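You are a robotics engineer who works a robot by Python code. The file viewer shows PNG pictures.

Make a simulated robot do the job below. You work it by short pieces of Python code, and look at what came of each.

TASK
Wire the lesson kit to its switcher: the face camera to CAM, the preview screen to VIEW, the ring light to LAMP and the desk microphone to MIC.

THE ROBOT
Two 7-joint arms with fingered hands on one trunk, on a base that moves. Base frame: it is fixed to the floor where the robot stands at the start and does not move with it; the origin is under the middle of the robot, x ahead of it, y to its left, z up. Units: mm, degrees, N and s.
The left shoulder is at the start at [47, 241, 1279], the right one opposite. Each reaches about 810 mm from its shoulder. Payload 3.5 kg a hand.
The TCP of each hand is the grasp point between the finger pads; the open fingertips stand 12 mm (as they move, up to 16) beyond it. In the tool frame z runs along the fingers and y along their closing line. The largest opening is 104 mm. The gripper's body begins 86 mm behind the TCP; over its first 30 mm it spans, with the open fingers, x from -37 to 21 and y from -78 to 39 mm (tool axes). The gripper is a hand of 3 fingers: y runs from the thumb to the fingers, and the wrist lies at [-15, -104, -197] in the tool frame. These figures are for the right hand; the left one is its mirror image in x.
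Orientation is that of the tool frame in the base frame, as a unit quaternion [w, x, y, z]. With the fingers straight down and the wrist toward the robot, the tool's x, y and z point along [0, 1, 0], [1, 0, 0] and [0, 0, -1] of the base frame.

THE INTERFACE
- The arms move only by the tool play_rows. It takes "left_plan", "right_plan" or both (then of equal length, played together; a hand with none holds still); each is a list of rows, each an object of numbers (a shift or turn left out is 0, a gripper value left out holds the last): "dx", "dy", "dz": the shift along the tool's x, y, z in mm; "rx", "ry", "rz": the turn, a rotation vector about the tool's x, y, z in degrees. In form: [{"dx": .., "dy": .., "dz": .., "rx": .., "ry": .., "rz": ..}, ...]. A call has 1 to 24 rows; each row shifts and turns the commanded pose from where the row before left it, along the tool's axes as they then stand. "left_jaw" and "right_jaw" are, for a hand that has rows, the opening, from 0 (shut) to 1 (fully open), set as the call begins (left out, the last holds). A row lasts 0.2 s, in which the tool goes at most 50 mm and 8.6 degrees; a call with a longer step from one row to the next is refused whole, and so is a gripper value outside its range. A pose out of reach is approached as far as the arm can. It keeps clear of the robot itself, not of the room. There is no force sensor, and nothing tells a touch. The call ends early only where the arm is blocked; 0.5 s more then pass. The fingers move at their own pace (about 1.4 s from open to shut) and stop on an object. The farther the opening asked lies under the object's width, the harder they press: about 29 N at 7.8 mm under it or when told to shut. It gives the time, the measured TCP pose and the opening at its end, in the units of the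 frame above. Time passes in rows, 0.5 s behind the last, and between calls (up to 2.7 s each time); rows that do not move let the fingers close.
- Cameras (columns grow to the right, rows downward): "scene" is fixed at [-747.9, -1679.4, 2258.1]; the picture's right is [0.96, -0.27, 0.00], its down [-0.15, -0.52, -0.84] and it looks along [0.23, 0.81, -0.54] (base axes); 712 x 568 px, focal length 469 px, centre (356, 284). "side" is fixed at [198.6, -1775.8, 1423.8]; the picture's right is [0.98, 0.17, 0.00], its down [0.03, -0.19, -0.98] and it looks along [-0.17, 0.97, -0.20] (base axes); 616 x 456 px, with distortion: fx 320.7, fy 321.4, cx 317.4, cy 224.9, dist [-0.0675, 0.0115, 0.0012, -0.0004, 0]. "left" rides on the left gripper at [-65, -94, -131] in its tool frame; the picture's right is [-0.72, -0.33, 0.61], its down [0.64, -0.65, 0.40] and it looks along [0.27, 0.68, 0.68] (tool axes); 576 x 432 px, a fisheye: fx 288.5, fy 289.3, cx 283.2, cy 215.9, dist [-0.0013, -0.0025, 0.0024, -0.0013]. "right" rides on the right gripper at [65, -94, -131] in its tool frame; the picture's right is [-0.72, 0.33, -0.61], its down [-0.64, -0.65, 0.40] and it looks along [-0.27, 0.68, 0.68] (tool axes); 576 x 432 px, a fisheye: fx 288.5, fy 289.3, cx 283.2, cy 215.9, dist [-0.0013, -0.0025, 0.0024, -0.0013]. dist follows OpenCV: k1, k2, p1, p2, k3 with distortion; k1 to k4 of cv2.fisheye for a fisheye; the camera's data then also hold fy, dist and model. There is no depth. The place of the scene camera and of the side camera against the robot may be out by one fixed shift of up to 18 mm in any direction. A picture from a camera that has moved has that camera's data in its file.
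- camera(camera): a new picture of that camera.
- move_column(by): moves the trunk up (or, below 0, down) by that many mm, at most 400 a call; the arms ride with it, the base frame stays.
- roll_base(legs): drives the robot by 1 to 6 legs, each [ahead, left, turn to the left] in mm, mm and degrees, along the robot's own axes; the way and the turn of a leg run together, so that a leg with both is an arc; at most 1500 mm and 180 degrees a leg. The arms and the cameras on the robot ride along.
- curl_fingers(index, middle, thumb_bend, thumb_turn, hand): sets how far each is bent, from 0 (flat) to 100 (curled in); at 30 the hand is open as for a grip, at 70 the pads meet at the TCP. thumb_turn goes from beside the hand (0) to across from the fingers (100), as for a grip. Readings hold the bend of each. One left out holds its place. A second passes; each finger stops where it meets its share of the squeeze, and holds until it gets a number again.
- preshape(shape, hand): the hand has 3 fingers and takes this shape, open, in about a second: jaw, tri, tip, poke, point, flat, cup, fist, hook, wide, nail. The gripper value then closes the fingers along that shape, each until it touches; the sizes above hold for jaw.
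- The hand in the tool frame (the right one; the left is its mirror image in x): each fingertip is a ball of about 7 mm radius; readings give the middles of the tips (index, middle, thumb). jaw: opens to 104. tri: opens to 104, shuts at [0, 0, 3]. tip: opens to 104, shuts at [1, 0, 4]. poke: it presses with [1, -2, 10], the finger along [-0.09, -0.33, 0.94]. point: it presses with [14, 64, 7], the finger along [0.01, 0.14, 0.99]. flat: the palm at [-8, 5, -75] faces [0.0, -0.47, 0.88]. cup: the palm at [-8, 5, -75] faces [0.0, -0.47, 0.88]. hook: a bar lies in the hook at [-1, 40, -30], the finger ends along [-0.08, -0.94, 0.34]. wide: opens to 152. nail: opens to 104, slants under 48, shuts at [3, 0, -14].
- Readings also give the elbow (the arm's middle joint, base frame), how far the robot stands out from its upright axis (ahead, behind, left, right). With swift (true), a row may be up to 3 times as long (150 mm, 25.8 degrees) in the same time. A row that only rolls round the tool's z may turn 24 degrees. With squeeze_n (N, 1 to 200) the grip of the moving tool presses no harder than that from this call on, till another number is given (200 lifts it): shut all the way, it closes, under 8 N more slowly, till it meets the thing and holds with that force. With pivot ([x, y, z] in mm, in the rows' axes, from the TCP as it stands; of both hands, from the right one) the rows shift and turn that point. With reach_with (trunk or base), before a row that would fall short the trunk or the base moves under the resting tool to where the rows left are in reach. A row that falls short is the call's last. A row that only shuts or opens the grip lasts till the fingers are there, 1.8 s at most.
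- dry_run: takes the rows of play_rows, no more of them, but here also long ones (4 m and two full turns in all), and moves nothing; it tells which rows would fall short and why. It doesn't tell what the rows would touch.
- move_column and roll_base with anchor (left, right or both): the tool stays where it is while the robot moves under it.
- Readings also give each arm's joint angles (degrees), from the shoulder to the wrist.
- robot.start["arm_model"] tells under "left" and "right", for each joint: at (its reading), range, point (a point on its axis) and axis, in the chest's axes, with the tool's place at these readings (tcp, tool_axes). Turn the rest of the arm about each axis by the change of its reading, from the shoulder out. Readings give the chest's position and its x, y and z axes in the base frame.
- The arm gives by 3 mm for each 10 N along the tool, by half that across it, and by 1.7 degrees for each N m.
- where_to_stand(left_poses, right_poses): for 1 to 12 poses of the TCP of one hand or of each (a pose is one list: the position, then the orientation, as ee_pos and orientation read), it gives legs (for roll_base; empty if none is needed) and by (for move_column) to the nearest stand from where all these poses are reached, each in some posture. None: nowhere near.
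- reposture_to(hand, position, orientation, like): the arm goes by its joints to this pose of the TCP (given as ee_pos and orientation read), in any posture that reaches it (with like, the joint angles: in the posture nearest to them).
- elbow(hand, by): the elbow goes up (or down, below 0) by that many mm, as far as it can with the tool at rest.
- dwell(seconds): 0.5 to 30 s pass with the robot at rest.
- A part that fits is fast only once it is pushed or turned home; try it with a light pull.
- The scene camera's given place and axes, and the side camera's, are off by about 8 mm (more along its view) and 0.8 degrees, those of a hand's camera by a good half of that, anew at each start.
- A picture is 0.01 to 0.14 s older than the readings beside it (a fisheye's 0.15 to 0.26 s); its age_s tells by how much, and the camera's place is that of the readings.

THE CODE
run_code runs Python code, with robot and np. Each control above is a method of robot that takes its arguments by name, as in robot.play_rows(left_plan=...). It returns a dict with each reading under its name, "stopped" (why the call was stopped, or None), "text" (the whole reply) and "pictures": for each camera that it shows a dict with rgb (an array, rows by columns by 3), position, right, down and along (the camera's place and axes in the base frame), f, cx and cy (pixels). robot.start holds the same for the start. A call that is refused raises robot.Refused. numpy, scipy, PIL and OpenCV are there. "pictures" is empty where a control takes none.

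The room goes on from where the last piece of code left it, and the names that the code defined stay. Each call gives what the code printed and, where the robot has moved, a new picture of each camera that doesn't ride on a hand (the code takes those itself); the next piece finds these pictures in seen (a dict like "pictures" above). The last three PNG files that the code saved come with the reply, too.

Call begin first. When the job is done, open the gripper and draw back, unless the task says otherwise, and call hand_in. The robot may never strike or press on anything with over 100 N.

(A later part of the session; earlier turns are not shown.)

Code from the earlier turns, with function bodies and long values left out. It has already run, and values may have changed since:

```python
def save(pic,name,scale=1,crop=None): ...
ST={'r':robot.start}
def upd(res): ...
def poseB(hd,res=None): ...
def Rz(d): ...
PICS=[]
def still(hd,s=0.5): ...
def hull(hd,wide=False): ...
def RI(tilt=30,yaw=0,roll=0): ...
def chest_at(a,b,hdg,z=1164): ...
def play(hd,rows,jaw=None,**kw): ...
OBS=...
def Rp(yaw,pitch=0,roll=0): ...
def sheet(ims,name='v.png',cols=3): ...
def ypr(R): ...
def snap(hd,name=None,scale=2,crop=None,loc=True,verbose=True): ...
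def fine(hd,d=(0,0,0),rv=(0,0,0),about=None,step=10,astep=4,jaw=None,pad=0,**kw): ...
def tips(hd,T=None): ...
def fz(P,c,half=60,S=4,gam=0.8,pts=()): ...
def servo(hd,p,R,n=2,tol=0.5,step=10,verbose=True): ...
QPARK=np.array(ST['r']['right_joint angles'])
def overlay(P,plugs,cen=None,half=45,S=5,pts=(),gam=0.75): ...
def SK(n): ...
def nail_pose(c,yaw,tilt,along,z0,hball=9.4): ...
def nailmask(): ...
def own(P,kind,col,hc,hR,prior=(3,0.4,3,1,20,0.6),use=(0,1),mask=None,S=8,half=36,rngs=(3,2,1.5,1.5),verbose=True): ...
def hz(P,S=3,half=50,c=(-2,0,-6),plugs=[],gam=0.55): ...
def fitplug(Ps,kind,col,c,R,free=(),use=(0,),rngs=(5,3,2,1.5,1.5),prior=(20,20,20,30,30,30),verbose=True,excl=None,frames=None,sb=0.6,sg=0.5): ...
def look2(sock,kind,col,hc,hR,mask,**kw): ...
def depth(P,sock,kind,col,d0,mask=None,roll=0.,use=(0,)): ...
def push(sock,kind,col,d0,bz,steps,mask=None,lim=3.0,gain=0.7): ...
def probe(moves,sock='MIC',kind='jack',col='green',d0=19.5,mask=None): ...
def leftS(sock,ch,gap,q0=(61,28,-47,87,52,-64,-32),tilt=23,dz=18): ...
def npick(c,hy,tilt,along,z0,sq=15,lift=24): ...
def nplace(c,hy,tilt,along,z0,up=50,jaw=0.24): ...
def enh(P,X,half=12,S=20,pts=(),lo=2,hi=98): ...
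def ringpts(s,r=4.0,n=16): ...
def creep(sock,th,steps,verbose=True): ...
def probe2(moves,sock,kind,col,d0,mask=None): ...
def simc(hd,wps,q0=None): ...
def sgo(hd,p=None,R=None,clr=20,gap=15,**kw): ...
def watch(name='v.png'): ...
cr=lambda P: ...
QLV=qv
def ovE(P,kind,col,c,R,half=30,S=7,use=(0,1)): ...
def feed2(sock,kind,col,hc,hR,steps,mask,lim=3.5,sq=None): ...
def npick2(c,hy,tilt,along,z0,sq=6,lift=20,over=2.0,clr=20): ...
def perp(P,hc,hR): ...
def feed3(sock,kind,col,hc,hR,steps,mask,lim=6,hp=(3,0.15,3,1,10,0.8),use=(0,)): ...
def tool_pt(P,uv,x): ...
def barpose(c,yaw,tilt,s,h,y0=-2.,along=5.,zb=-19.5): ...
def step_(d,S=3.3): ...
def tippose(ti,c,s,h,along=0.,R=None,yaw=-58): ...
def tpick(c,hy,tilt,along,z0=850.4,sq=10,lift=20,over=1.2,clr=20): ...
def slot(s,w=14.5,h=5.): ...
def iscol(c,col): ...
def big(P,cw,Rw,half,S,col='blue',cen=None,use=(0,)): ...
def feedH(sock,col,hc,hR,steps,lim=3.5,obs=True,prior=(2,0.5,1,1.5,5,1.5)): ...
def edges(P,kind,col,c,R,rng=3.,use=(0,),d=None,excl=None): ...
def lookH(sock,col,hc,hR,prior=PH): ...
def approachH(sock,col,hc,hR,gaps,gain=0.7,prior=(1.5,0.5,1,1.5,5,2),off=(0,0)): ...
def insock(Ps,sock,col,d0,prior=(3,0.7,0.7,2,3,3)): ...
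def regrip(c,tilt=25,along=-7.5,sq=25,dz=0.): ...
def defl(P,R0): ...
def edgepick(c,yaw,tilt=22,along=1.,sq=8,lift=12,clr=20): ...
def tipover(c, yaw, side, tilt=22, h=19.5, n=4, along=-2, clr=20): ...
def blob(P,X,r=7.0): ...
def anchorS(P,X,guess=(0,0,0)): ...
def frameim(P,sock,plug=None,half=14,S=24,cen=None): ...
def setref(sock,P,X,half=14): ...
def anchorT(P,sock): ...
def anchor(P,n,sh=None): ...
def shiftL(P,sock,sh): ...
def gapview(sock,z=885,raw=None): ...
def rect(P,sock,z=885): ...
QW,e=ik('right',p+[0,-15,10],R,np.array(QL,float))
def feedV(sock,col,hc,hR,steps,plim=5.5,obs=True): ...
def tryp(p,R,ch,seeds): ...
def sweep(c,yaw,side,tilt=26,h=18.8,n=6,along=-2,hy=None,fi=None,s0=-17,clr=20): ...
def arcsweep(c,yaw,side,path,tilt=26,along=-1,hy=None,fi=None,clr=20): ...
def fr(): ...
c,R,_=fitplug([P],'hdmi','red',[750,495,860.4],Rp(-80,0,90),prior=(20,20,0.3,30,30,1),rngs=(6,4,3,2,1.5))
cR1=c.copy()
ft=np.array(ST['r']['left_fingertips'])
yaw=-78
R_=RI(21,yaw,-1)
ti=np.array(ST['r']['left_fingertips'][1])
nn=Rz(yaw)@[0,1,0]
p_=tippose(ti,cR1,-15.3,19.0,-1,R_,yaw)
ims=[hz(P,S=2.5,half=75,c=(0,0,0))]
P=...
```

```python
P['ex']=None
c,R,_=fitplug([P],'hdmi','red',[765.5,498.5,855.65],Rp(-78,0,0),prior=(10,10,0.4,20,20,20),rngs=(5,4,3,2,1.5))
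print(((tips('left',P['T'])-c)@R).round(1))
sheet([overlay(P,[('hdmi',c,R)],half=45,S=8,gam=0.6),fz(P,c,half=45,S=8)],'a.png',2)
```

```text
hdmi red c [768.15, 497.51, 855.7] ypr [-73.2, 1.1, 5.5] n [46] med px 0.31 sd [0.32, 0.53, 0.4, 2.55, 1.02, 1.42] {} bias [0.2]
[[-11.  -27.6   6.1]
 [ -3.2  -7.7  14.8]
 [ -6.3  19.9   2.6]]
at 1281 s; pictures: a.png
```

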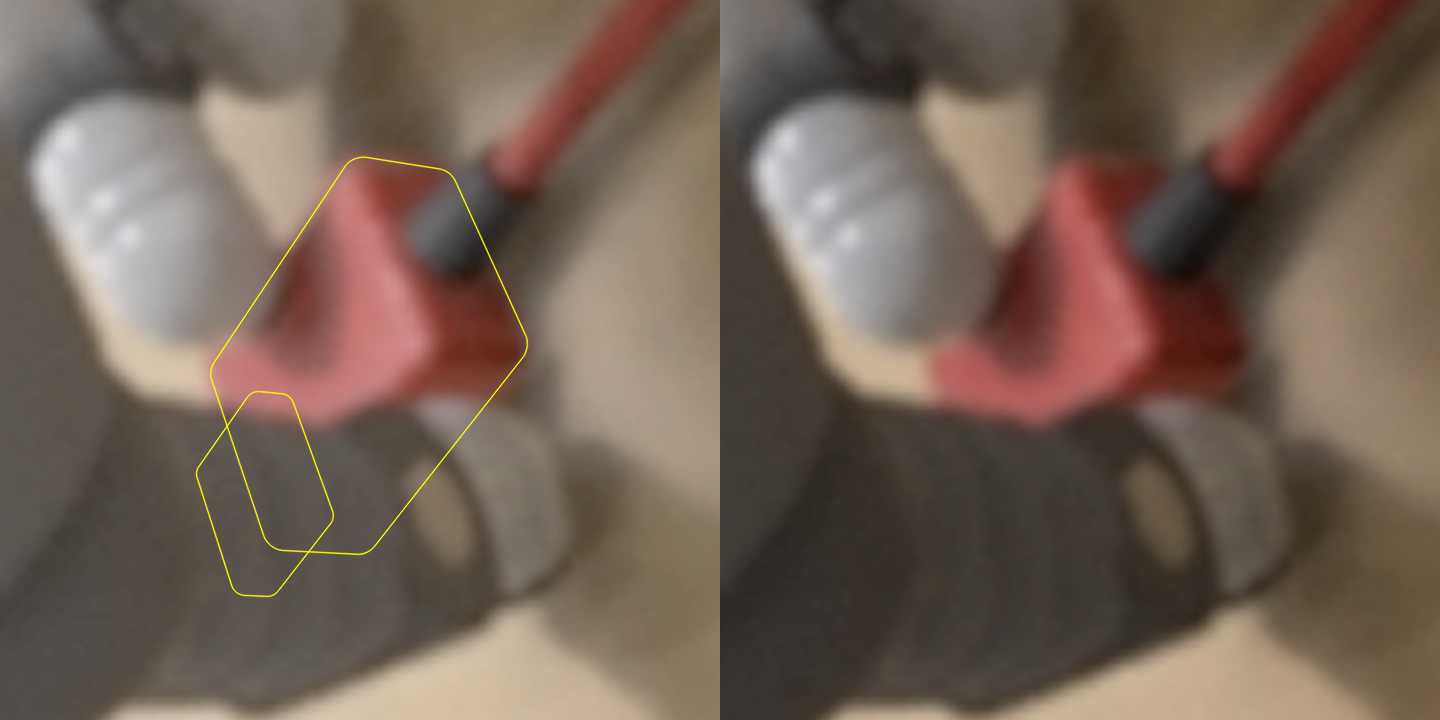

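```python
mt=tips('left',P['T'])[1]+(poseB('left')[0]-P['T'][0])
fine('left',Rz(-74)@[1.5,7.5,-0.3],[0,0,3],about=mt,step=2.5,pad=1)
P=snap('left',verbose=False); P['ex']=None
c,R,_=fitplug([P],'hdmi','red',c,Rp(-74,0,0),prior=(10,10,0.4,20,20,20),rngs=(4,3,2,1.5))
print(((tips('left',P['T'])-c)@Rz(ypr(R)[0])).round(1)); fr()
sheet([overlay(P,[('hdmi',c,R)],half=45,S=8,gam=0.6),fz(P,c,half=45,S=8)],'a.png',2)
```

```text
hdmi red c [769.32, 500.19, 855.69] ypr [-76.7, -1.5, 3.2] n [45] med px 0.18 sd [0.29, 0.64, 0.4, 2.54, 2.06, 2.12] {} bias [0.1]
[[ -5.1 -23.3   2.4]
 [  2.2  -2.9  14.3]
 [ -7.6  23.5   4.4]]
[[-0.1, 19.9, 4.4], [11.6, -0.2, -4.1], [-0.3, -27.0, 1.6]] [60.0, 74.0, 55.0, 100.0] fingers 31.7
at 1282 s; pictures: scene, side, a.png
```

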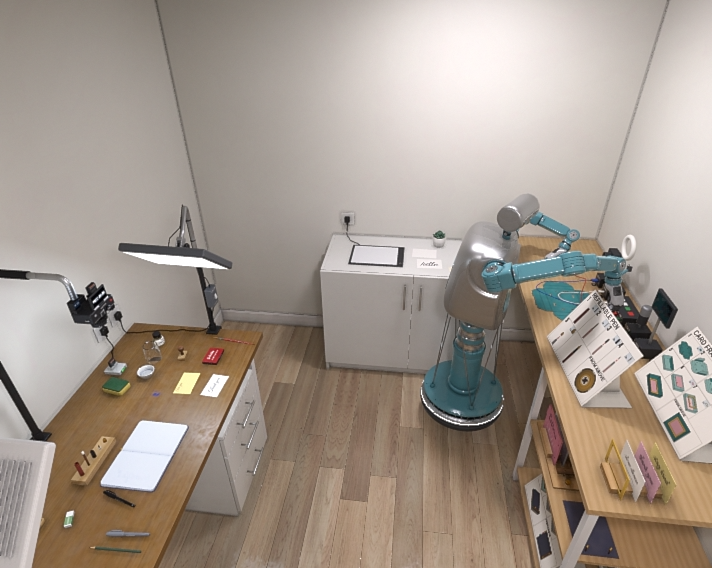

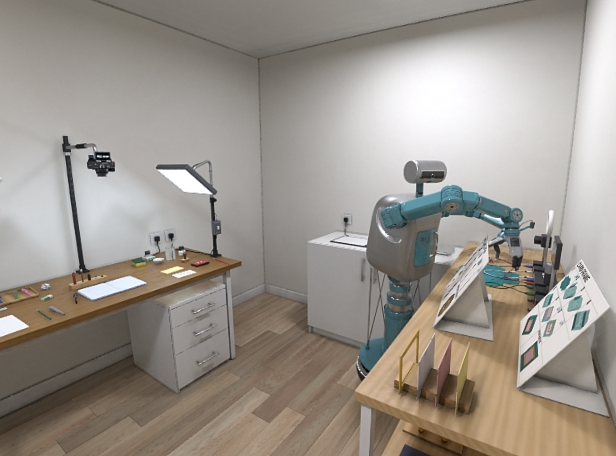

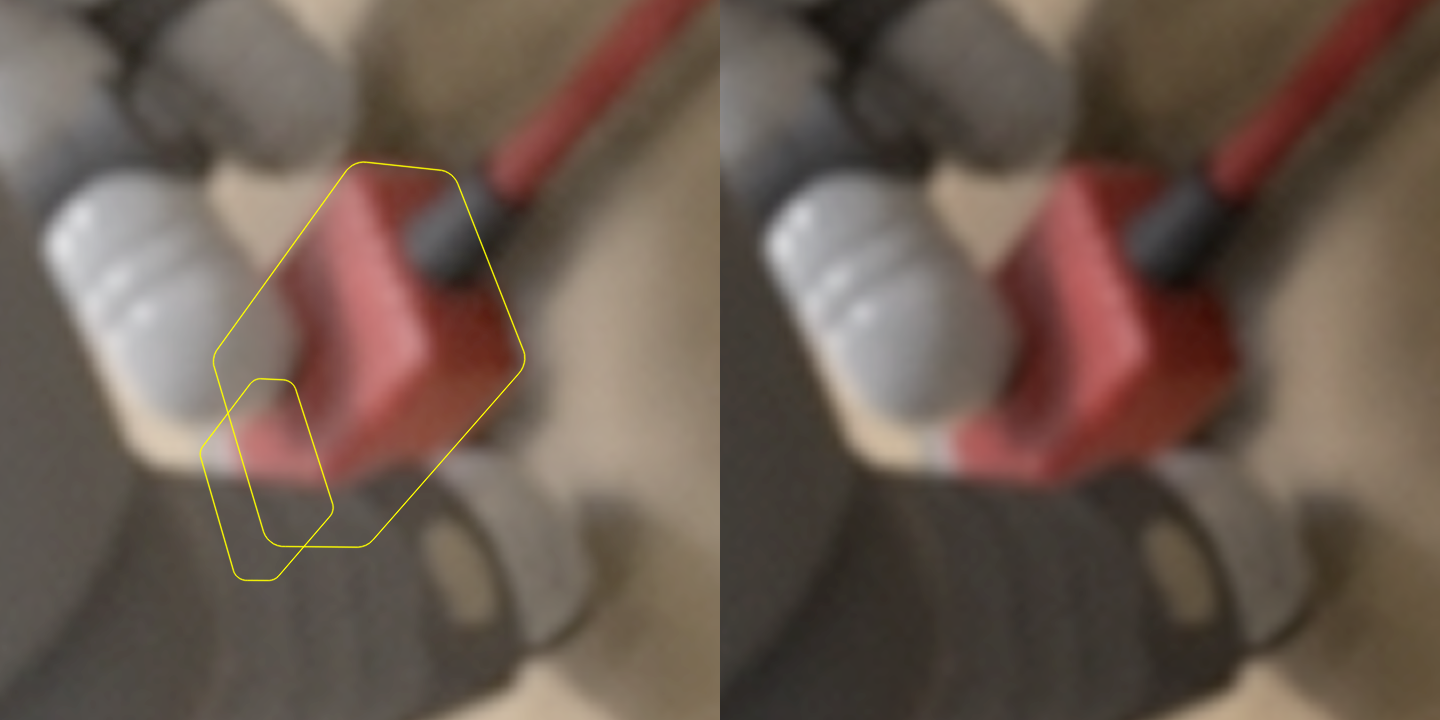

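```python
rows_=[]
for Q in PICS:
    if Q['hand']=='left' and 'T' in Q and Q['T'][0][0]>925 and Q['T'][0][2]<905:
        for s in ('OUT','CAM','VIEW'):
            if abs(Q['T'][0][1]-SK(s)[1])<8: rows_.append((Q['id'],s,(Q['T'][0]-SK(s)).round(1).tolist(),round(float(Q['tips'][0][2]),0),round(float(Q['tips'][0][1]-Q['tips'][2][1]),1),round(float(np.degrees(np.arcsin(Q['T'][1][2,0]))))))
print(len(rows_))
for r_ in rows_[::3]: print(r_)
```

```text
171
(709, 'CAM', [-42.8, 1.7, 7.5], 4.0, 29.6, 27)
(714, 'CAM', [-35.2, 0.3, 7.5], 3.0, 31.4, 24)
(719, 'CAM', [-31.5, -1.3, 7.2], 2.0, 31.9, 24)
(725, 'CAM', [-26.5, -0.6, 7.7], 3.0, 27.2, 24)
(736, 'CAM', [-51.2, 1.1, 8.2], 4.0, 24.6, 25)
(740, 'CAM', [-32.1, 0.3, 9.6], 3.0, 25.3, 23)
(746, 'CAM', [-32.0, -0.4, 8.2], 3.0, 25.6, 22)
(752, 'CAM', [-28.1, 0.4, 8.7], 3.0, 25.6, 22)
(757, 'CAM', [-23.4, 0.6, 9.1], 4.0, 25.5, 22)
(763, 'CAM', [-22.0, -0.2, 9.6], 4.0, 24.4, 22)
(768, 'CAM', [-20.7, 0.5, 9.7], 5.0, 23.9, 22)
(773, 'CAM', [-19.4, 0.2, 9.7], 5.0, 22.9, 22)
(776, 'CAM', [-17.9, -0.0, 10.7], 5.0, 24.3, 22)
(779, 'CAM', [-17.1, 0.7, 10.1], 5.0, 22.9, 22)
(782, 'CAM', [-18.4, 1.5, 9.7], 5.0, 24.4, 22)
(787, 'CAM', [-28.6, -0.2, 12.4], 5.0, 44.1, 25)
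(790, 'CAM', [-26.9, -0.6, 4.2], 3.0, 27.3, 25)
(793, 'CAM', [-26.0, -0.9, 4.5], 3.0, 28.2, 25)
(796, 'CAM', [-24.8, 0.1, 3.7], 3.0, 27.8, 25)
(801, 'CAM', [-22.0, 0.7, 4.0], 3.0, 28.4, 25)
(805, 'CAM', [-21.0, 0.9, 4.1], 5.0, 29.9, 25)
(811, 'CAM', [-22.0, 0.0, 4.0], 4.0, 27.6, 25)
(849, 'OUT', [-31.9, -0.0, -8.3], -13.0, 30.6, 30)
(854, 'OUT', [-24.9, -1.0, -7.2], -13.0, 30.5, 28)
(859, 'OUT', [-22.8, -1.2, -7.6], -13.0, 30.5, 28)
(865, 'OUT', [-18.5, -0.4, -6.5], -14.0, 30.1, 28)
(870, 'OUT', [-16.2, -0.3, -6.2], -14.0, 30.7, 28)
(873, 'OUT', [-16.1, -1.2, -6.6], -14.0, 30.7, 28)
(879, 'OUT', [-26.9, -1.0, 11.1], 5.0, 42.9, 25)
(882, 'OUT', [-28.2, -0.5, 3.3], 5.0, 42.9, 25)
(885, 'OUT', [-27.5, -0.0, 2.0], 3.0, 29.3, 25)
(888, 'OUT', [-25.5, -0.5, 1.8], 2.0, 28.2, 25)
(891, 'OUT', [-20.6, -0.8, 2.0], 2.0, 27.7, 24)
(895, 'OUT', [-22.4, 0.4, 2.6], 3.0, 27.6, 25)
(898, 'OUT', [-21.9, -0.3, 2.6], 3.0, 27.5, 25)
(943, 'VIEW', [-43.4, 0.9, 7.3], 4.0, 29.9, 30)
(949, 'VIEW', [-32.8, 0.1, 6.6], 4.0, 30.5, 28)
(954, 'VIEW', [-29.3, -0.6, 6.9], 4.0, 30.5, 28)
(961, 'VIEW', [-27.6, -0.2, 7.9], 4.0, 29.8, 28)
(965, 'VIEW', [-24.4, 0.7, 6.6], 4.0, 26.6, 28)
(970, 'VIEW', [-23.8, 1.7, 7.1], 4.0, 26.6, 28)
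(981, 'VIEW', [-39.8, 1.5, 6.9], 4.0, 26.7, 44)
(987, 'VIEW', [-30.6, 2.3, 7.8], 4.0, 26.8, 44)
(993, 'VIEW', [-29.7, 2.8, 6.7], 4.0, 26.8, 44)
(997, 'VIEW', [-28.7, 3.0, 7.1], 4.0, 26.9, 44)
(1002, 'VIEW', [-27.9, 3.3, 7.8], 2.0, 23.6, 44)
(1006, 'VIEW', [-27.3, 3.0, 7.1], 3.0, 25.6, 44)
(1011, 'VIEW', [-26.5, 2.3, 6.9], 3.0, 25.6, 44)
(1015, 'VIEW', [-26.1, 2.2, 6.5], 3.0, 25.0, 44)
(1020, 'VIEW', [-25.7, 1.7, 6.9], 3.0, 25.0, 44)
(1024, 'VIEW', [-24.5, 1.7, 8.6], 3.0, 25.0, 44)
(1029, 'VIEW', [-24.7, 2.2, 9.0], 3.0, 25.0, 44)
(1033, 'VIEW', [-23.6, 2.5, 9.1], 3.0, 25.0, 44)
(1038, 'VIEW', [-22.6, 2.2, 9.1], 3.0, 25.0, 44)
(1042, 'VIEW', [-20.1, 2.0, 7.8], 3.0, 25.0, 44)
(1047, 'VIEW', [-18.5, 2.8, 8.1], 3.0, 25.0, 44)
(1053, 'VIEW', [-19.9, 3.1, 7.6], 3.0, 25.3, 44)
at 1282 s; pictures: none, as the robot has not moved
```

```python
ims=[]
for i,s in ((849,'OUT'),(854,'OUT'),(859,'OUT'),(865,'OUT'),(943,'VIEW'),(949,'VIEW'),(987,'VIEW'),(736,'CAM')):
    Q=PICS[i]; ims.append(overlay(Q,[],cen=SK(s)-[10,0,0],half=48,S=5,gam=0.55,pts=[SK(s)+[0,y*7,0] for y in (-1,1)]))
sheet(ims,'a.png',4)
```

```text
at 1282 s; pictures: a.png
```

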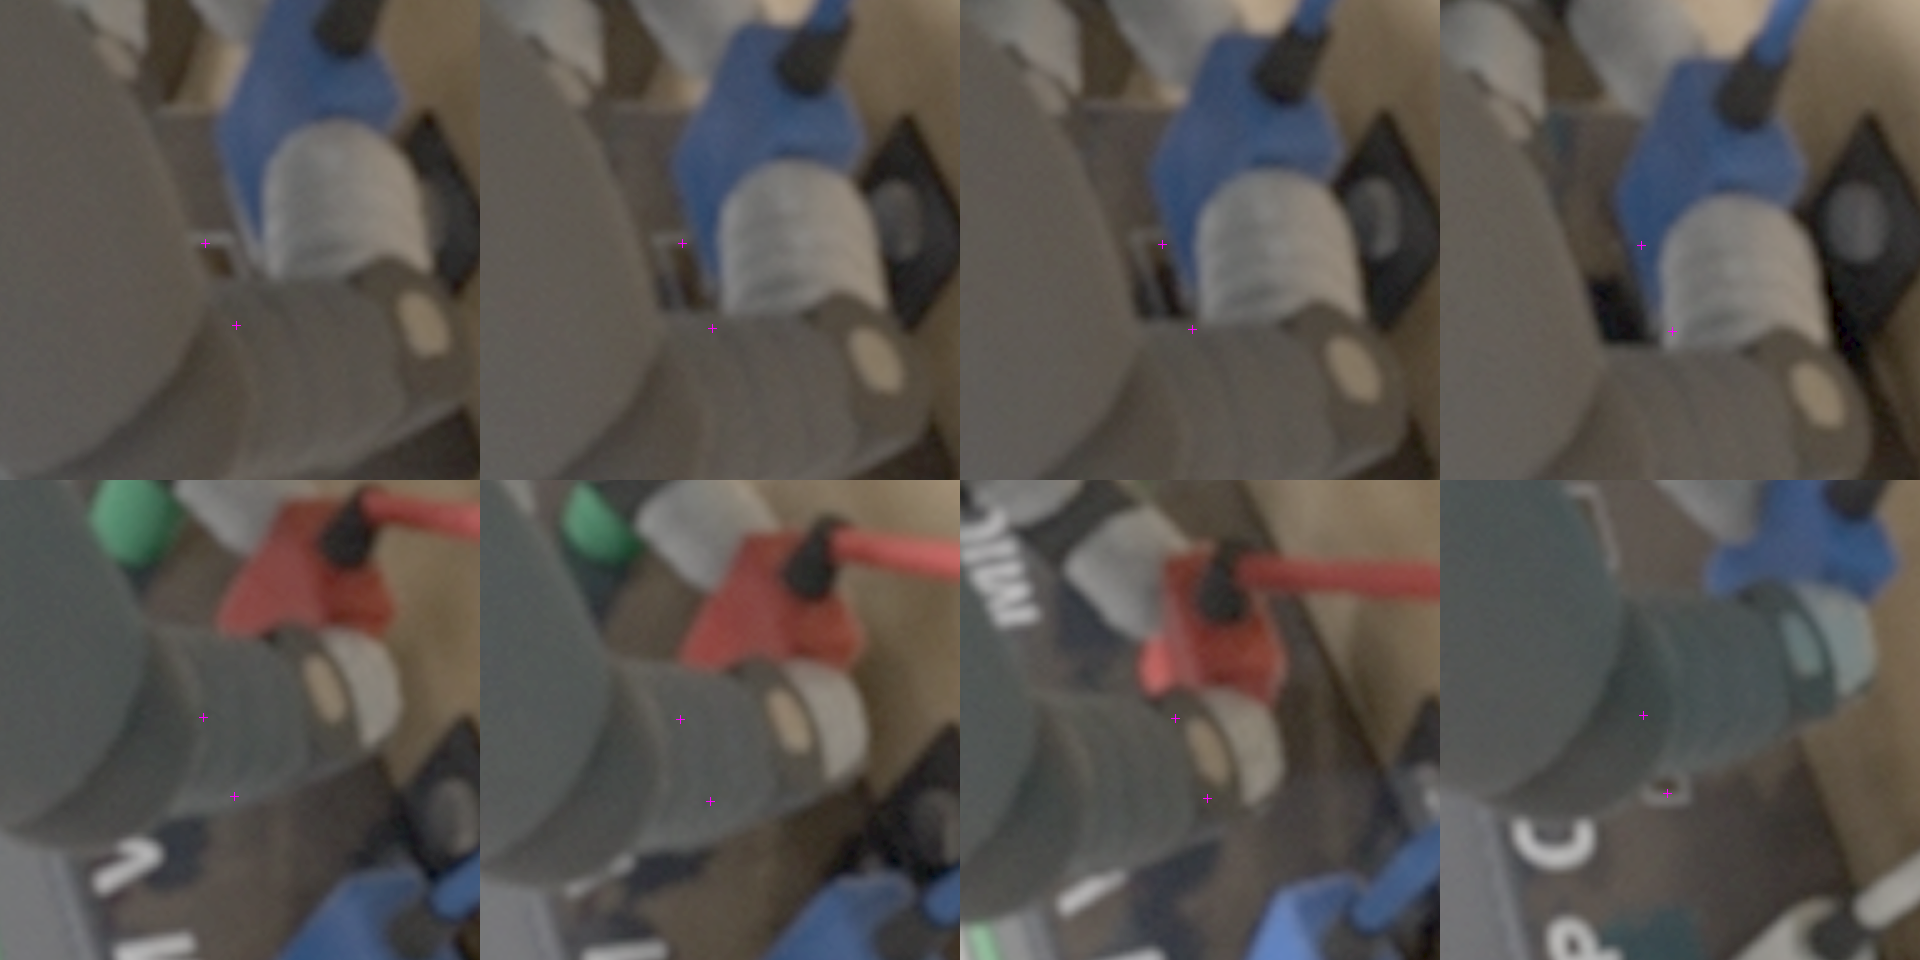

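```python
print(OBS if len(str(OBS))<3000 else type(OBS)); print(QW,QLV,QPARK,SK('VIDEO'))
```

```text
{'table': ([568, -1200, 780], [1135, 940, 851]), 'wall': ([1122, -2000, 0], [1300, 2000, 2500]), 'lwall': ([-1000, 932, 0], [1300, 1100, 2500]), 'cambox': ([976.9, 384, 849], [1068, 453, 910]), 'lampbox': ([976.9, 274, 849], [1068, 343, 910]), 'sw': ([976.9, 50, 849], [1068, 238, 910]), 'micbox': ([976.9, -56, 849], [1068, 13, 910]), 'scrbox': ([976.9, -166, 849], [1068, -97, 910]), 'ring': ([1012, 245, 1075], [1045, 373, 1205]), 'rstalk': ([1018, 301, 900], [1038, 317, 1090]), 'camhead': ([975, 380, 995], [1055, 458, 1058]), 'cstalk': ([1018, 410, 900], [1036, 427, 1010]), 'mic': ([998, -43, 900], [1044, 1, 1037]), 'screen': ([1012, -208, 1047], [1042, -55, 1152]), 'sstalk': ([1018, -140, 900], [1038, -122, 1050]), 'board2': ([928, -700, 849], [1126, -260, 960]), 'board2b': ([970, -700, 849], [1126, -252, 1130]), 'cab': ([-450, 470, 0], [552, 932, 820]), 'plant': ([150, 650, 820], [480, 932, 960]), 'board1_0': ([np.float64(616.5714285714286), -480, np.int64(850)], [np.float64(815.0), -43, np.int64(880)]), 'board1_1': ([np.float64(633.7142857142857), -480, np.int64(880)], [np.float64(810.2), np.float64(-58.87258687258687), np.int64(910)]), 'board1_2': ([np.float64(650.8571428571429), -480, np.int64(910)], [np.float64(805.4), np.float64(-57.13513513513514), np.int64(940)]), 'board1_3': ([np.float64(668.0), -480, np.int64(940)], [np.float64(800.6), np.float64(-55.397683397683394), np.int64(970)]), 'board1_4': ([np.float64(685.1428571428571), -480, np.int64(970)], [np.float64(795.8), np.float64(-53.66023166023166), np.int64(1000)]), 'board1_5': ([np.float64(702.2857142857143), -480, np.int64(1000)], [np.float64(791.0), np.float64(-51.922779922779924), np.int64(1030)]), 'board1_6':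 ([np.float64(719.4285714285714), -480, np.int64(1030)], [np.float64(786.2), np.float64(-50.18532818532819), np.int64(1060)]), 'board1_7': ([np.float64(736.5714285714286), -480, np.int64(1060)], [np.float64(781.4), np.float64(-48.447876447876446), np.int64(1090)]), 'board1_8': ([np.float64(753.7142857142858), -480, np.int64(1090)], [np.float64(776.6), np.float64(-46.71042471042471), 1118])}
[ 123.9   -2.3 -129.1   63.6  117.4  -71.8  121.9] [ 124.8   14.4 -101.2  100.8   92.8  -55.2   85. ] [108.5  42.5 -80.2 133.   69.4 -44.1  41.7] [ 975.8 -131.2  879.8]
at 1282 s; pictures: none, as the robot has not moved
```

```python
print(hull('left',False))
seeds=[[90,13,-92,60,75,-41,-20],[80,20,-70,60,60,-50,-20],[100,10,-110,60,95,-40,-20]]
for base in ((328,150,-25),(330,135,-25),(335,150,-30)):
  for zc in (1164,1120):
    ch=chest_at(*base,zc)
    for tilt in (22,25,28):
        o=[]
        for gap in (6,-4):
            cw=SK('VIDEO')+[-gap-23.75,0,0]; p_,R_=nail_pose(cw,0,tilt,-7.5,cw[2]-5.25)
            r_=tryp(p_,R_,ch,seeds); o.append((p_.round().tolist(),r_[0],r_[1],r_[2]))
        print(base,zc,tilt,o[0][:3],o[1])
```

```text
[([-65, -94, -131], 24), ([-50, -100, -150], 28), ([15, -104, -197], 52), ([10, -65, -150], 48), ([5, -25, -105], 36), ([3, 5, -85], 28), ([0, -35, -70], 24), ([0, 28, -55], 16), ([12, 20, -55], 16), ([0, -38, -40], 16), ([0, 25, -22], 11), ([0, -27, -20], 12)]
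(328, 150, -25) 1164 22 ([946.0, -132.0, 871.0], 0.0, ('board1_3', (16, 0))) ([956.0, -132.0, 871.0], 0.0, ('board1_3', (25, 0)), [89.0, 8.0, -91.0, 52.0, 77.0, -40.0, -24.0])
(328, 150, -25) 1164 25 ([947.0, -132.0, 872.0], 0.0, ('board1_3', (12, 0))) ([957.0, -132.0, 872.0], 0.0, ('board1_3', (21, 0)), [89.0, 9.0, -93.0, 55.0, 71.0, -38.0, -19.0])
(328, 150, -25) 1164 28 ([947.0, -132.0, 872.0], 0.0, ('board1_3', (9, 0))) ([957.0, -132.0, 872.0], 0.0, ('board1_2', (18, 0)), [89.0, 9.0, -94.0, 58.0, 65.0, -37.0, -14.0])
(328, 150, -25) 1120 22 ([946.0, -132.0, 871.0], 0.0, ('board1_3', (16, 0))) ([956.0, -132.0, 871.0], 0.0, ('board1_3', (25, 0)), [95.0, 11.0, -91.0, 61.0, 75.0, -44.0, -18.0])
(328, 150, -25) 1120 25 ([947.0, -132.0, 872.0], 0.0, ('board1_3', (12, 0))) ([957.0, -132.0, 872.0], 0.0, ('board1_3', (21, 0)), [95.0, 12.0, -92.0, 64.0, 70.0, -43.0, -14.0])
(328, 150, -25) 1120 28 ([947.0, -132.0, 872.0], 0.0, ('board1_3', (9, 0))) ([957.0, -132.0, 872.0], 0.0, ('board1_2', (18, 0)), [95.0, 13.0, -93.0, 66.0, 64.0, -43.0, -10.0])
(330, 135, -25) 1164 22 ([946.0, -132.0, 871.0], 0.0, ('board1_3', (16, 0))) ([956.0, -132.0, 871.0], 0.0, ('board1_3', (25, 0)), [89.0, 12.0, -92.0, 58.0, 75.0, -40.0, -21.0])
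(330, 135, -25) 1164 25 ([947.0, -132.0, 872.0], 0.0, ('board1_3', (12, 0))) ([957.0, -132.0, 872.0], 0.0, ('board1_3', (21, 0)), [89.0, 12.0, -94.0, 61.0, 69.0, -39.0, -16.0])
(330, 135, -25) 1164 28 ([947.0, -132.0, 872.0], 0.0, ('board1_3', (9, 0))) ([957.0, -132.0, 872.0], 0.0, ('board1_2', (18, 0)), [89.0, 13.0, -94.0, 64.0, 63.0, -38.0, -11.0])
(330, 135, -25) 1120 22 ([946.0, -132.0, 871.0], 0.0, ('board1_3', (16, 0))) ([956.0, -132.0, 871.0], 0.0, ('board1_3', (25, 0)), [95.0, 15.0, -91.0, 66.0, 74.0, -45.0, -16.0])
(330, 135, -25) 1120 25 ([947.0, -132.0, 872.0], 0.0, ('board1_3', (12, 0))) ([957.0, -132.0, 872.0], 0.0, ('board1_3', (21, 0)), [95.0, 15.0, -92.0, 69.0, 68.0, -44.0, -12.0])
(330, 135, -25) 1120 28 ([947.0, -132.0, 872.0], 0.0, ('board1_3', (9, 0))) ([957.0, -132.0, 872.0], 0.0, ('board1_2', (18, 0)), [95.0, 16.0, -92.0, 71.0, 63.0, -44.0, -8.0])
(335, 150, -30) 1164 22 ([946.0, -132.0, 871.0], 0.0, ('board1_3', (16, 0))) ([956.0, -132.0, 871.0], 0.0, ('board1_3', (25, 0)), [89.0, 18.0, -93.0, 65.0, 70.0, -40.0, -12.0])
(335, 150, -30) 1164 25 ([947.0, -132.0, 872.0], 0.0, ('board1_3', (12, 0))) ([957.0, -132.0, 872.0], 0.0, ('board1_3', (21, 0)), [89.0, 19.0, -93.0, 68.0, 63.0, -40.0, -8.0])
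(335, 150, -30) 1164 28 ([947.0, -132.0, 872.0], 0.0, ('board1_3', (9, 0))) ([957.0, -132.0, 872.0], 0.0, ('board1_2', (18, 0)), [88.0, 19.0, -93.0, 70.0, 57.0, -41.0, -5.0])
(335, 150, -30) 1120 22 ([946.0, -132.0, 871.0], 0.0, ('board1_3', (16, 0))) ([956.0, -132.0, 871.0], 0.0, ('board1_3', (25, 0)), [95.0, 22.0, -91.0, 72.0, 69.0, -45.0, -9.0])
(335, 150, -30) 1120 25 ([947.0, -132.0, 872.0], 0.0, ('board1_3', (12, 0))) ([957.0, -132.0, 872.0], 0.0, ('board1_3', (21, 0)), [95.0, 22.0, -92.0, 75.0, 64.0, -46.0, -6.0])
(335, 150, -30) 1120 28 ([947.0, -132.0, 872.0], 0.0, ('board1_3', (9, 0))) ([957.0, -132.0, 872.0], 0.0, ('board1_2', (18, 0)), [95.0, 22.0, -91.0, 77.0, 58.0, -46.0, -3.0])
at 1282 s; pictures: none, as the robot has not moved
```

```python
ims=[]
for dz in (3,4):
    fine('left',[0,0,dz],step=2,pad=1); P=snap('left',verbose=False); P['ex']=None
    c,R,_=fitplug([P],'hdmi','red',[769,500,855.65],Rp(-76,0,0),prior=(10,10,0.4,30,30,30),rngs=(4,3,2,1.5))
    ims.append(overlay(P,[('hdmi',c,R)],half=40,S=7,gam=0.6))
    if abs(ypr(R)[2])>8: break
sheet(ims,'a.png',3)
```

```text
hdmi red c [767.49, 497.86, 855.68] ypr [-77.5, 0.1, 6.1] n [54] med px 0.11 sd [0.26, 0.69, 0.4, 2.55, 2.2, 2.25] {} bias [0.3]
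hdmi red c [764.79, 497.25, 855.64] ypr [-84.3, -7.1, 21.7] n [30] med px 0.14 sd [0.27, 0.6, 0.4, 2.28, 1.18, 1.87] {} bias [-0.3]
at 1283 s; pictures: scene, side, a.png
```

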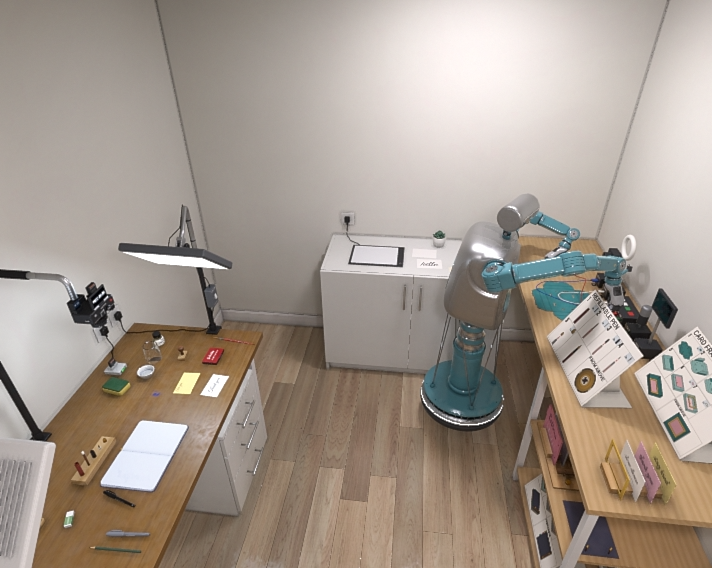

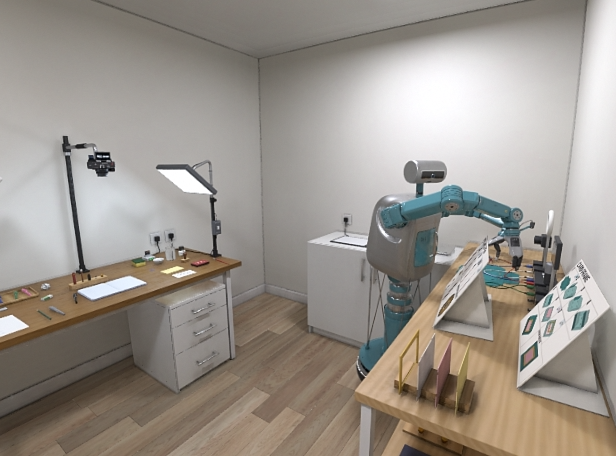

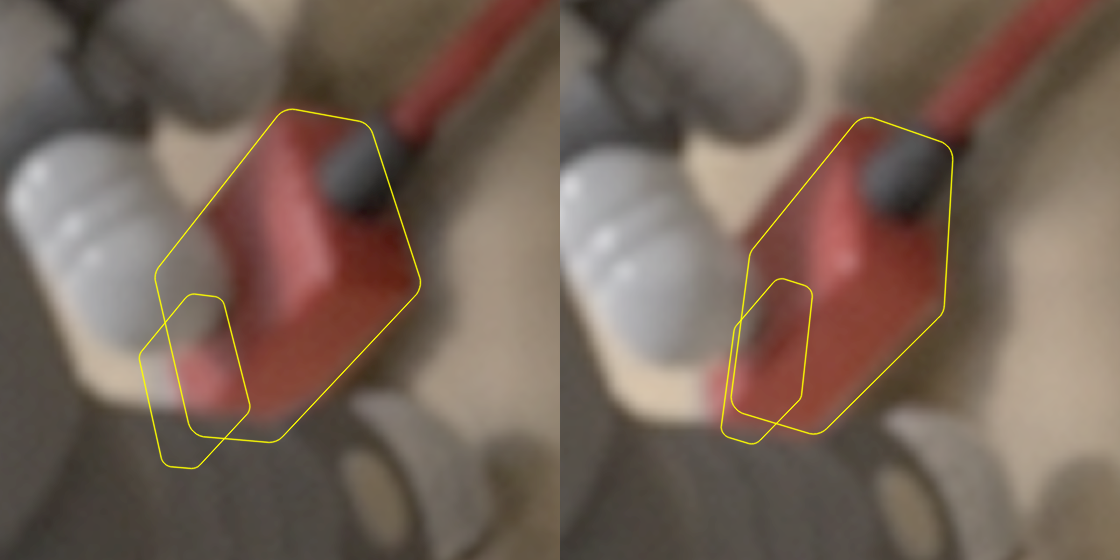

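```python
fine('left',Rz(-76)@[0,3,-7.6],step=2,pad=1); P=snap('left',verbose=False); P['ex']=None
c,R,_=fitplug([P],'hdmi','red',[769,500,855.65],Rp(-76,0,0),prior=(10,10,0.4,30,30,30),rngs=(4,3,2,1.5))
print(((tips('left',P['T'])-c)@Rz(ypr(R)[0])).round(1)); fr(); print(P['T'][0], ypr(P['T'][1]@RI(21,0).T))
sheet([overlay(P,[('hdmi',c,R)],half=45,S=8,gam=0.6),fz(P,c,half=45,S=8)],'a.png',2)
```

```text
hdmi red c [767.91, 499.23, 855.61] ypr [-84.2, -9.1, -4.0] n [51] med px 0.15 sd [0.25, 0.57, 0.4, 1.65, 1.27, 0.91] {} bias [-0.4]
[[ -3.6 -18.2   3.8]
 [  1.2   1.8  15.4]
 [-12.   26.6   4.4]]
[[0.0, 18.7, 4.0], [11.6, -0.2, -4.1], [-0.7, -26.9, 2.7]] [60.0, 74.0, 55.0, 100.0] fingers 31.8
[767.2 507.2 863. ] [-74.9, 0.0, -0.5]
at 1285 s; pictures: scene, side, a.png
```

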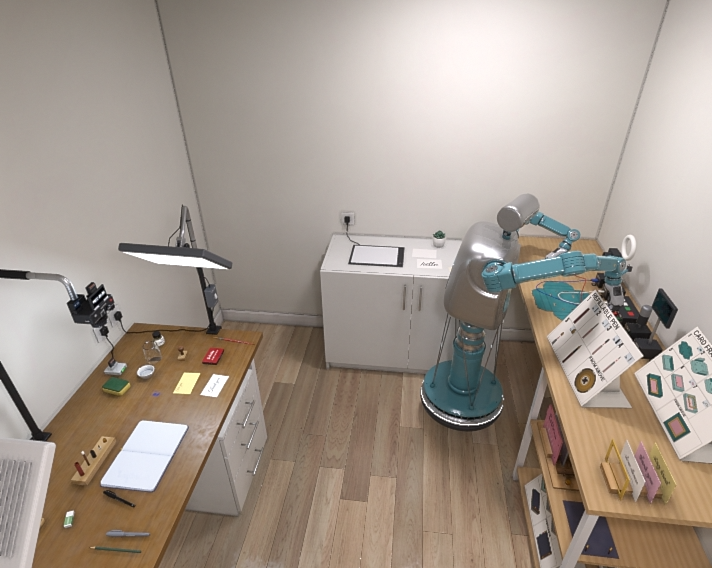

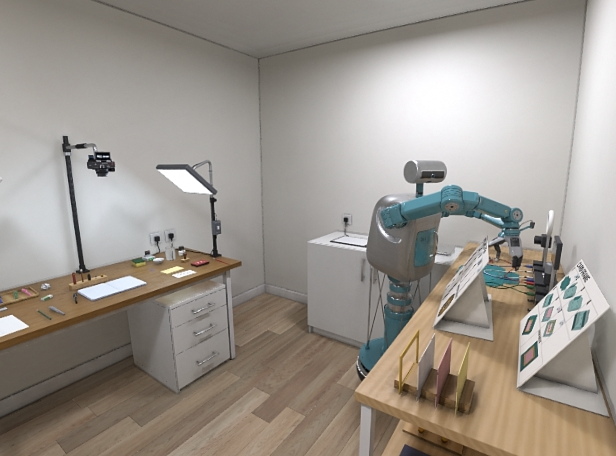

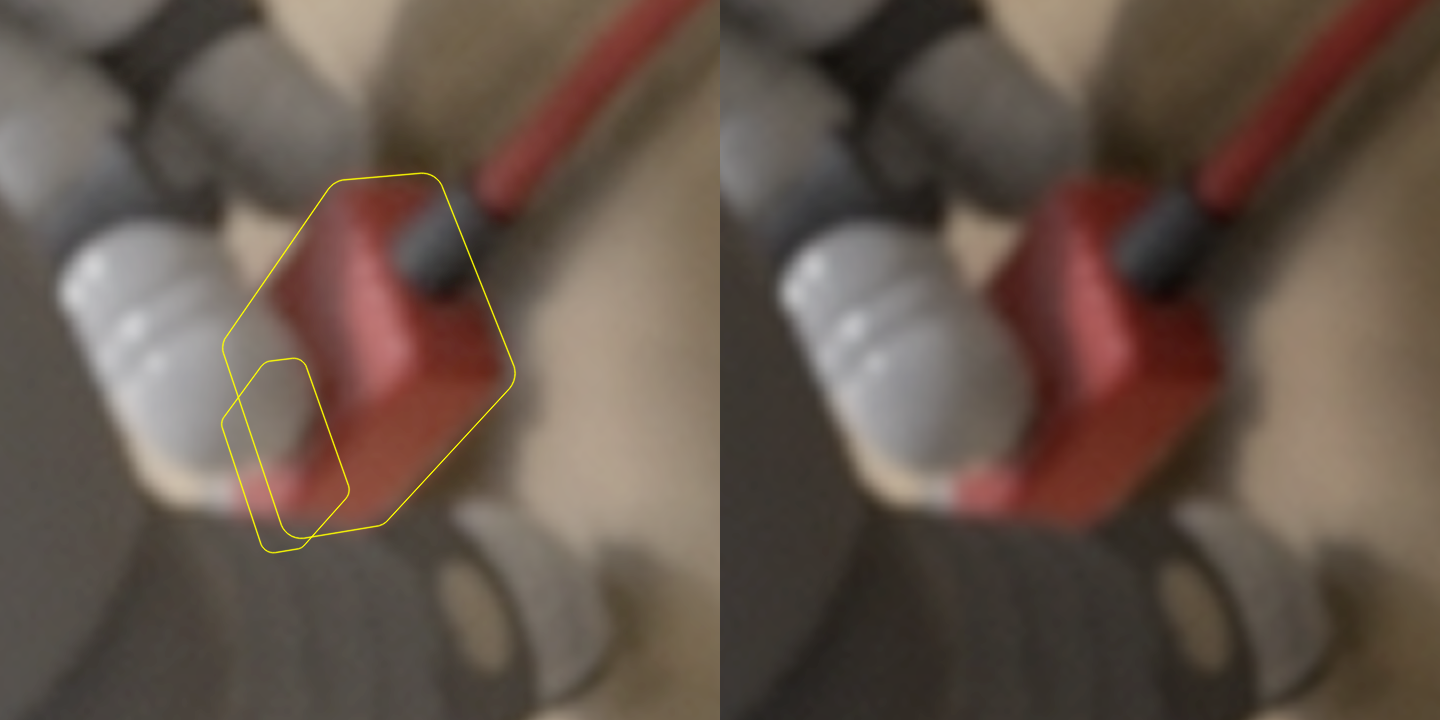

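```python
fine('left',[0,0,-1.6],step=1,pad=1); P=snap('left',verbose=False); P['ex']=None; ims=[]
for pr in ((10,10,0.4,30,30,30),(10,10,0.2,1,1,30)):
    c,R,_=fitplug([P],'hdmi','red',[769,500,855.65],Rp(-78,0,0),prior=pr,rngs=(4,3,2,1.5))
    print(((tips('left',P['T'])-c)@Rz(ypr(R)[0])).round(1).tolist()); ims.append(big(P,c,R,40,8,'red'))
fr(); print(tips('left',P['T']).round(1))
sheet(ims+[fz(P,c,half=40,S=8)],'a.png',3)
```

```text
hdmi red c [768.89, 501.05, 855.65] ypr [-78.0, -2.9, 1.4] n [62] med px 0.18 sd [0.24, 0.55, 0.4, 1.5, 0.99, 0.93] {} bias [-0.0]
[[-5.5, -19.1, 2.8], [1.4, 0.4, 14.2], [-7.6, 29.5, 4.1]]
hdmi red c [768.9, 500.88, 855.64] ypr [-76.3, -0.6, -0.1] n [60] med px 0.25 sd [0.14, 0.32, 0.2, 0.87, 0.75, 0.84] {} bias [-0.2]
[[-6.2, -18.9, 2.8], [1.3, 0.4, 14.2], [-6.8, 29.7, 4.1]]
[[0.0, 18.7, 4.0], [11.6, -0.2, -4.1], [1.2, -29.9, 2.3]] [61.0, 74.0, 57.0, 100.0] fingers 33.4
[[749.1 502.4 858.4]
 [769.5 499.7 869.9]
 [796.2 514.6 859.8]]
at 1286 s; pictures: scene, side, a.png
```

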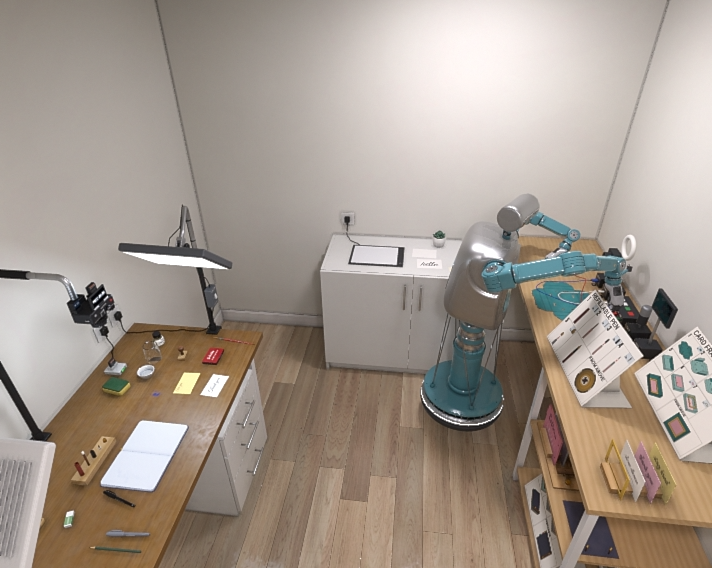

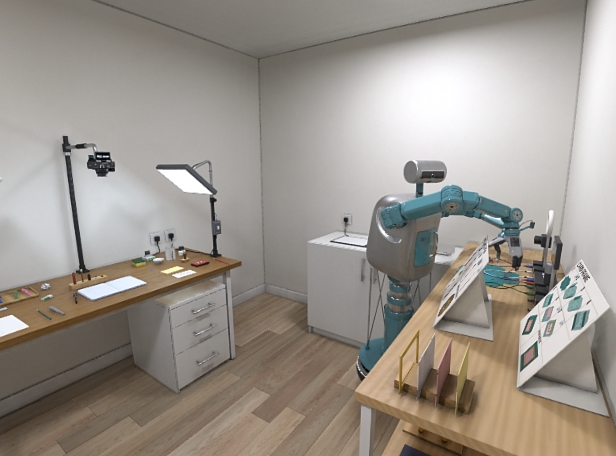

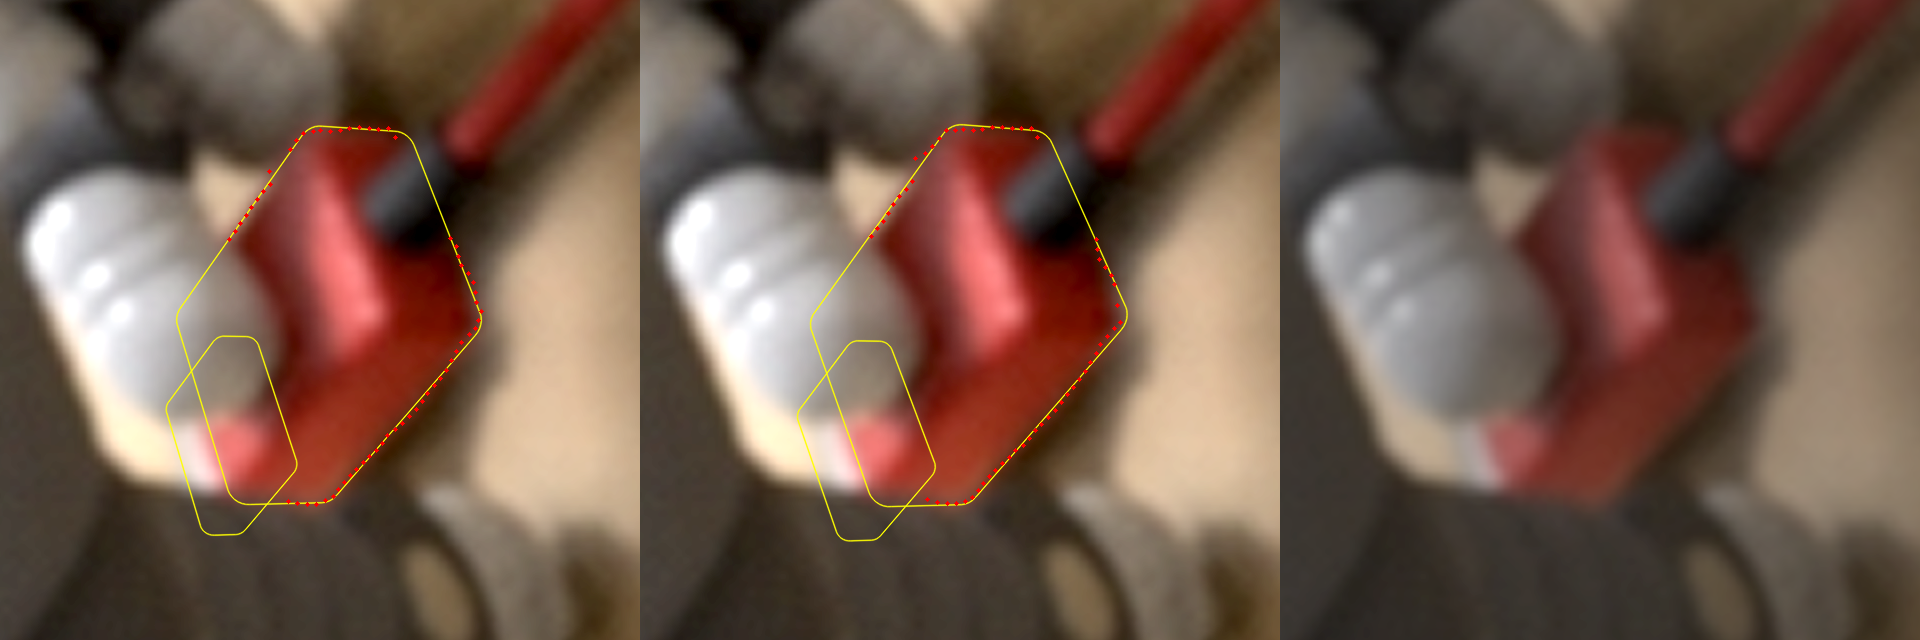

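```python
fine('left',[0,0,-0.8],step=1,pad=1); ims=[]
for t_ in (62,65):
    upd(robot.curl_fingers(thumb_bend=t_,hand='left')); upd(robot.dwell(seconds=1.0)); fr()
    P=snap('left',verbose=False); ims.append(fz(P,c,half=45,S=6))
play('left',[{}],jaw=0.,squeeze_n=10); still('left'); fr()
P=snap('left',verbose=False); P['ex']=None
c,R,_=fitplug([P],'hdmi','red',c,Rp(-77,0,0),prior=(3,3,1,10,10,10),rngs=(4,3,2,1.5)); ims.append(big(P,c,R,45,6,'red'))
print(((tips('left',P['T'])-c)@R).round(1).tolist())
sheet(ims,'a.png',3)
```

```text
[[0.0, 18.7, 4.0], [10.2, -1.5, -3.2], [1.2, -28.1, 3.1]] [60.0, 74.0, 58.0, 100.0] fingers 31.6
[[0.0, 18.7, 4.0], [10.2, -1.5, -3.2], [1.1, -26.6, 4.0]] [60.0, 74.0, 59.0, 100.0] fingers 30.9
[[-1.6, 14.1, 3.3], [9.1, -3.6, -53.8], [2.3, -15.2, 3.2]] [64.0, 97.0, 65.0, 100.0] tip 16.3
hdmi red c [769.16, 496.77, 856.04] ypr [-79.8, -1.9, 6.5] n [45] med px 0.11 sd [0.66, 1.18, 0.88, 2.08, 1.28, 1.46] {} bias [-0.3]
[[-10.1, -13.4, 3.4], [-24.0, 10.2, 57.7], [-9.0, 16.1, 1.4]]
at 1293 s; pictures: scene, side, a.png
```

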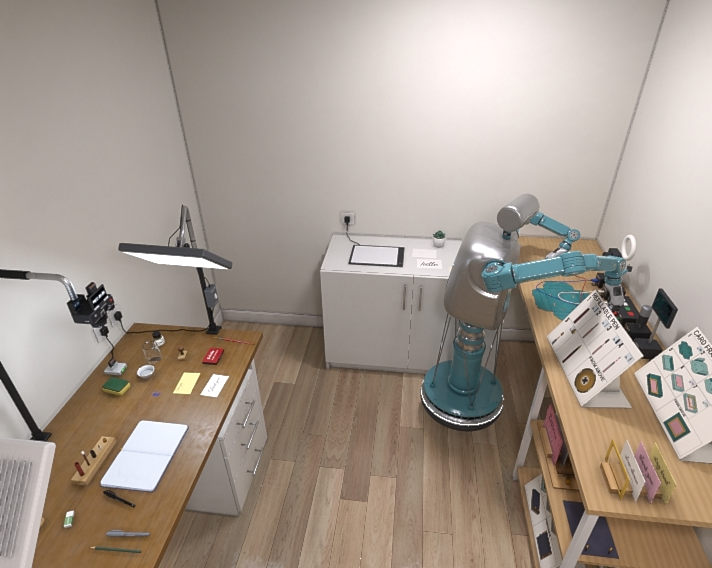

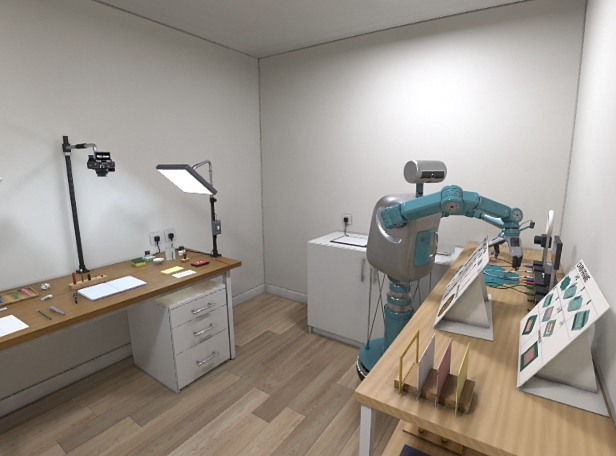

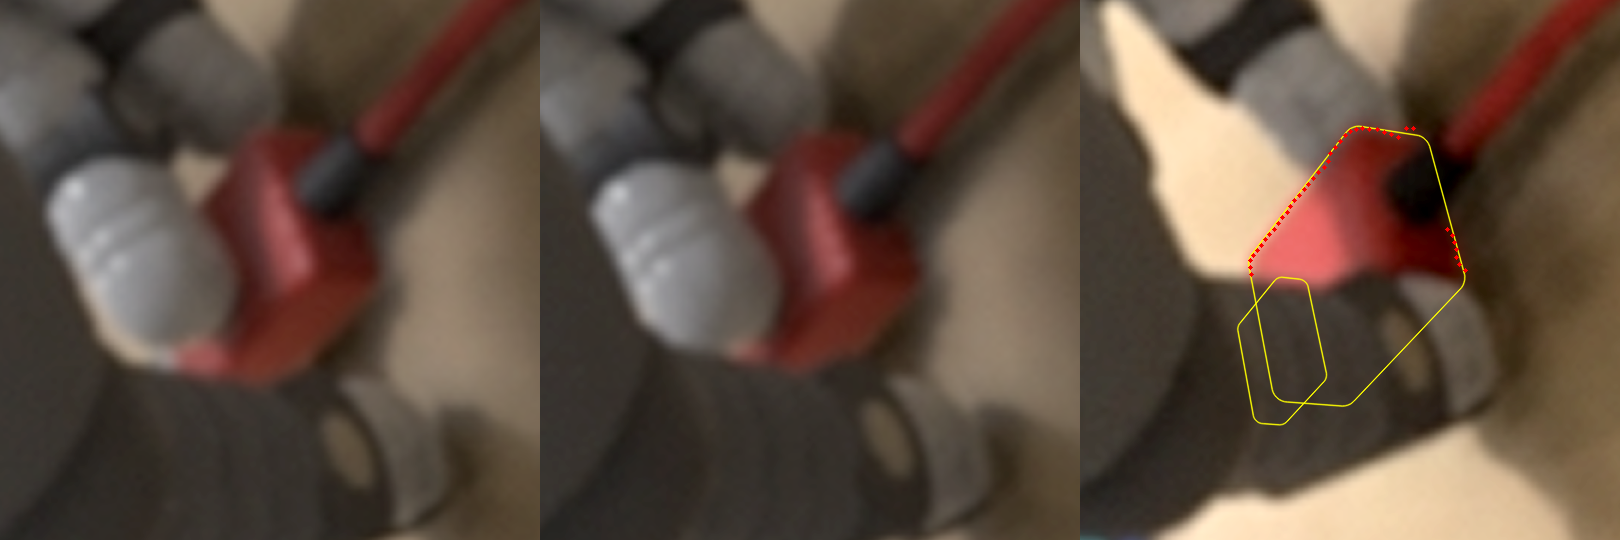

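```python
T=P['T']; hc,hR=T[1].T@(c-T[0]),T[1].T@R
fine('left',[0,0,30],step=6,pad=1); fr(); P=snap('left',verbose=False)
hc,hR,im=own(P,'hdmi','red',hc,hR,prior=(2,1,2,5,8,5),use=(0,))
Pr=snap('right',verbose=False)
save(P,'a.png',2); save(Pr,'b.png',2); sheet([im],'c.png',1)
```

```text
[[-0.1, 16.4, 3.4], [9.0, -3.2, -57.1], [1.0, -14.8, 3.9]] [62.0, 100.0, 66.0, 100.0] tip 14.2
own 1145 hc [7.74, 1.19, 9.72] u [0.921, 0.037, 0.388] | world ypr [-77.1, -1.8, 7.7] tip [773.8, 472.17, 882.4] n 38
at 1294 s; pictures: scene, side, a.png, b.png, c.png
```

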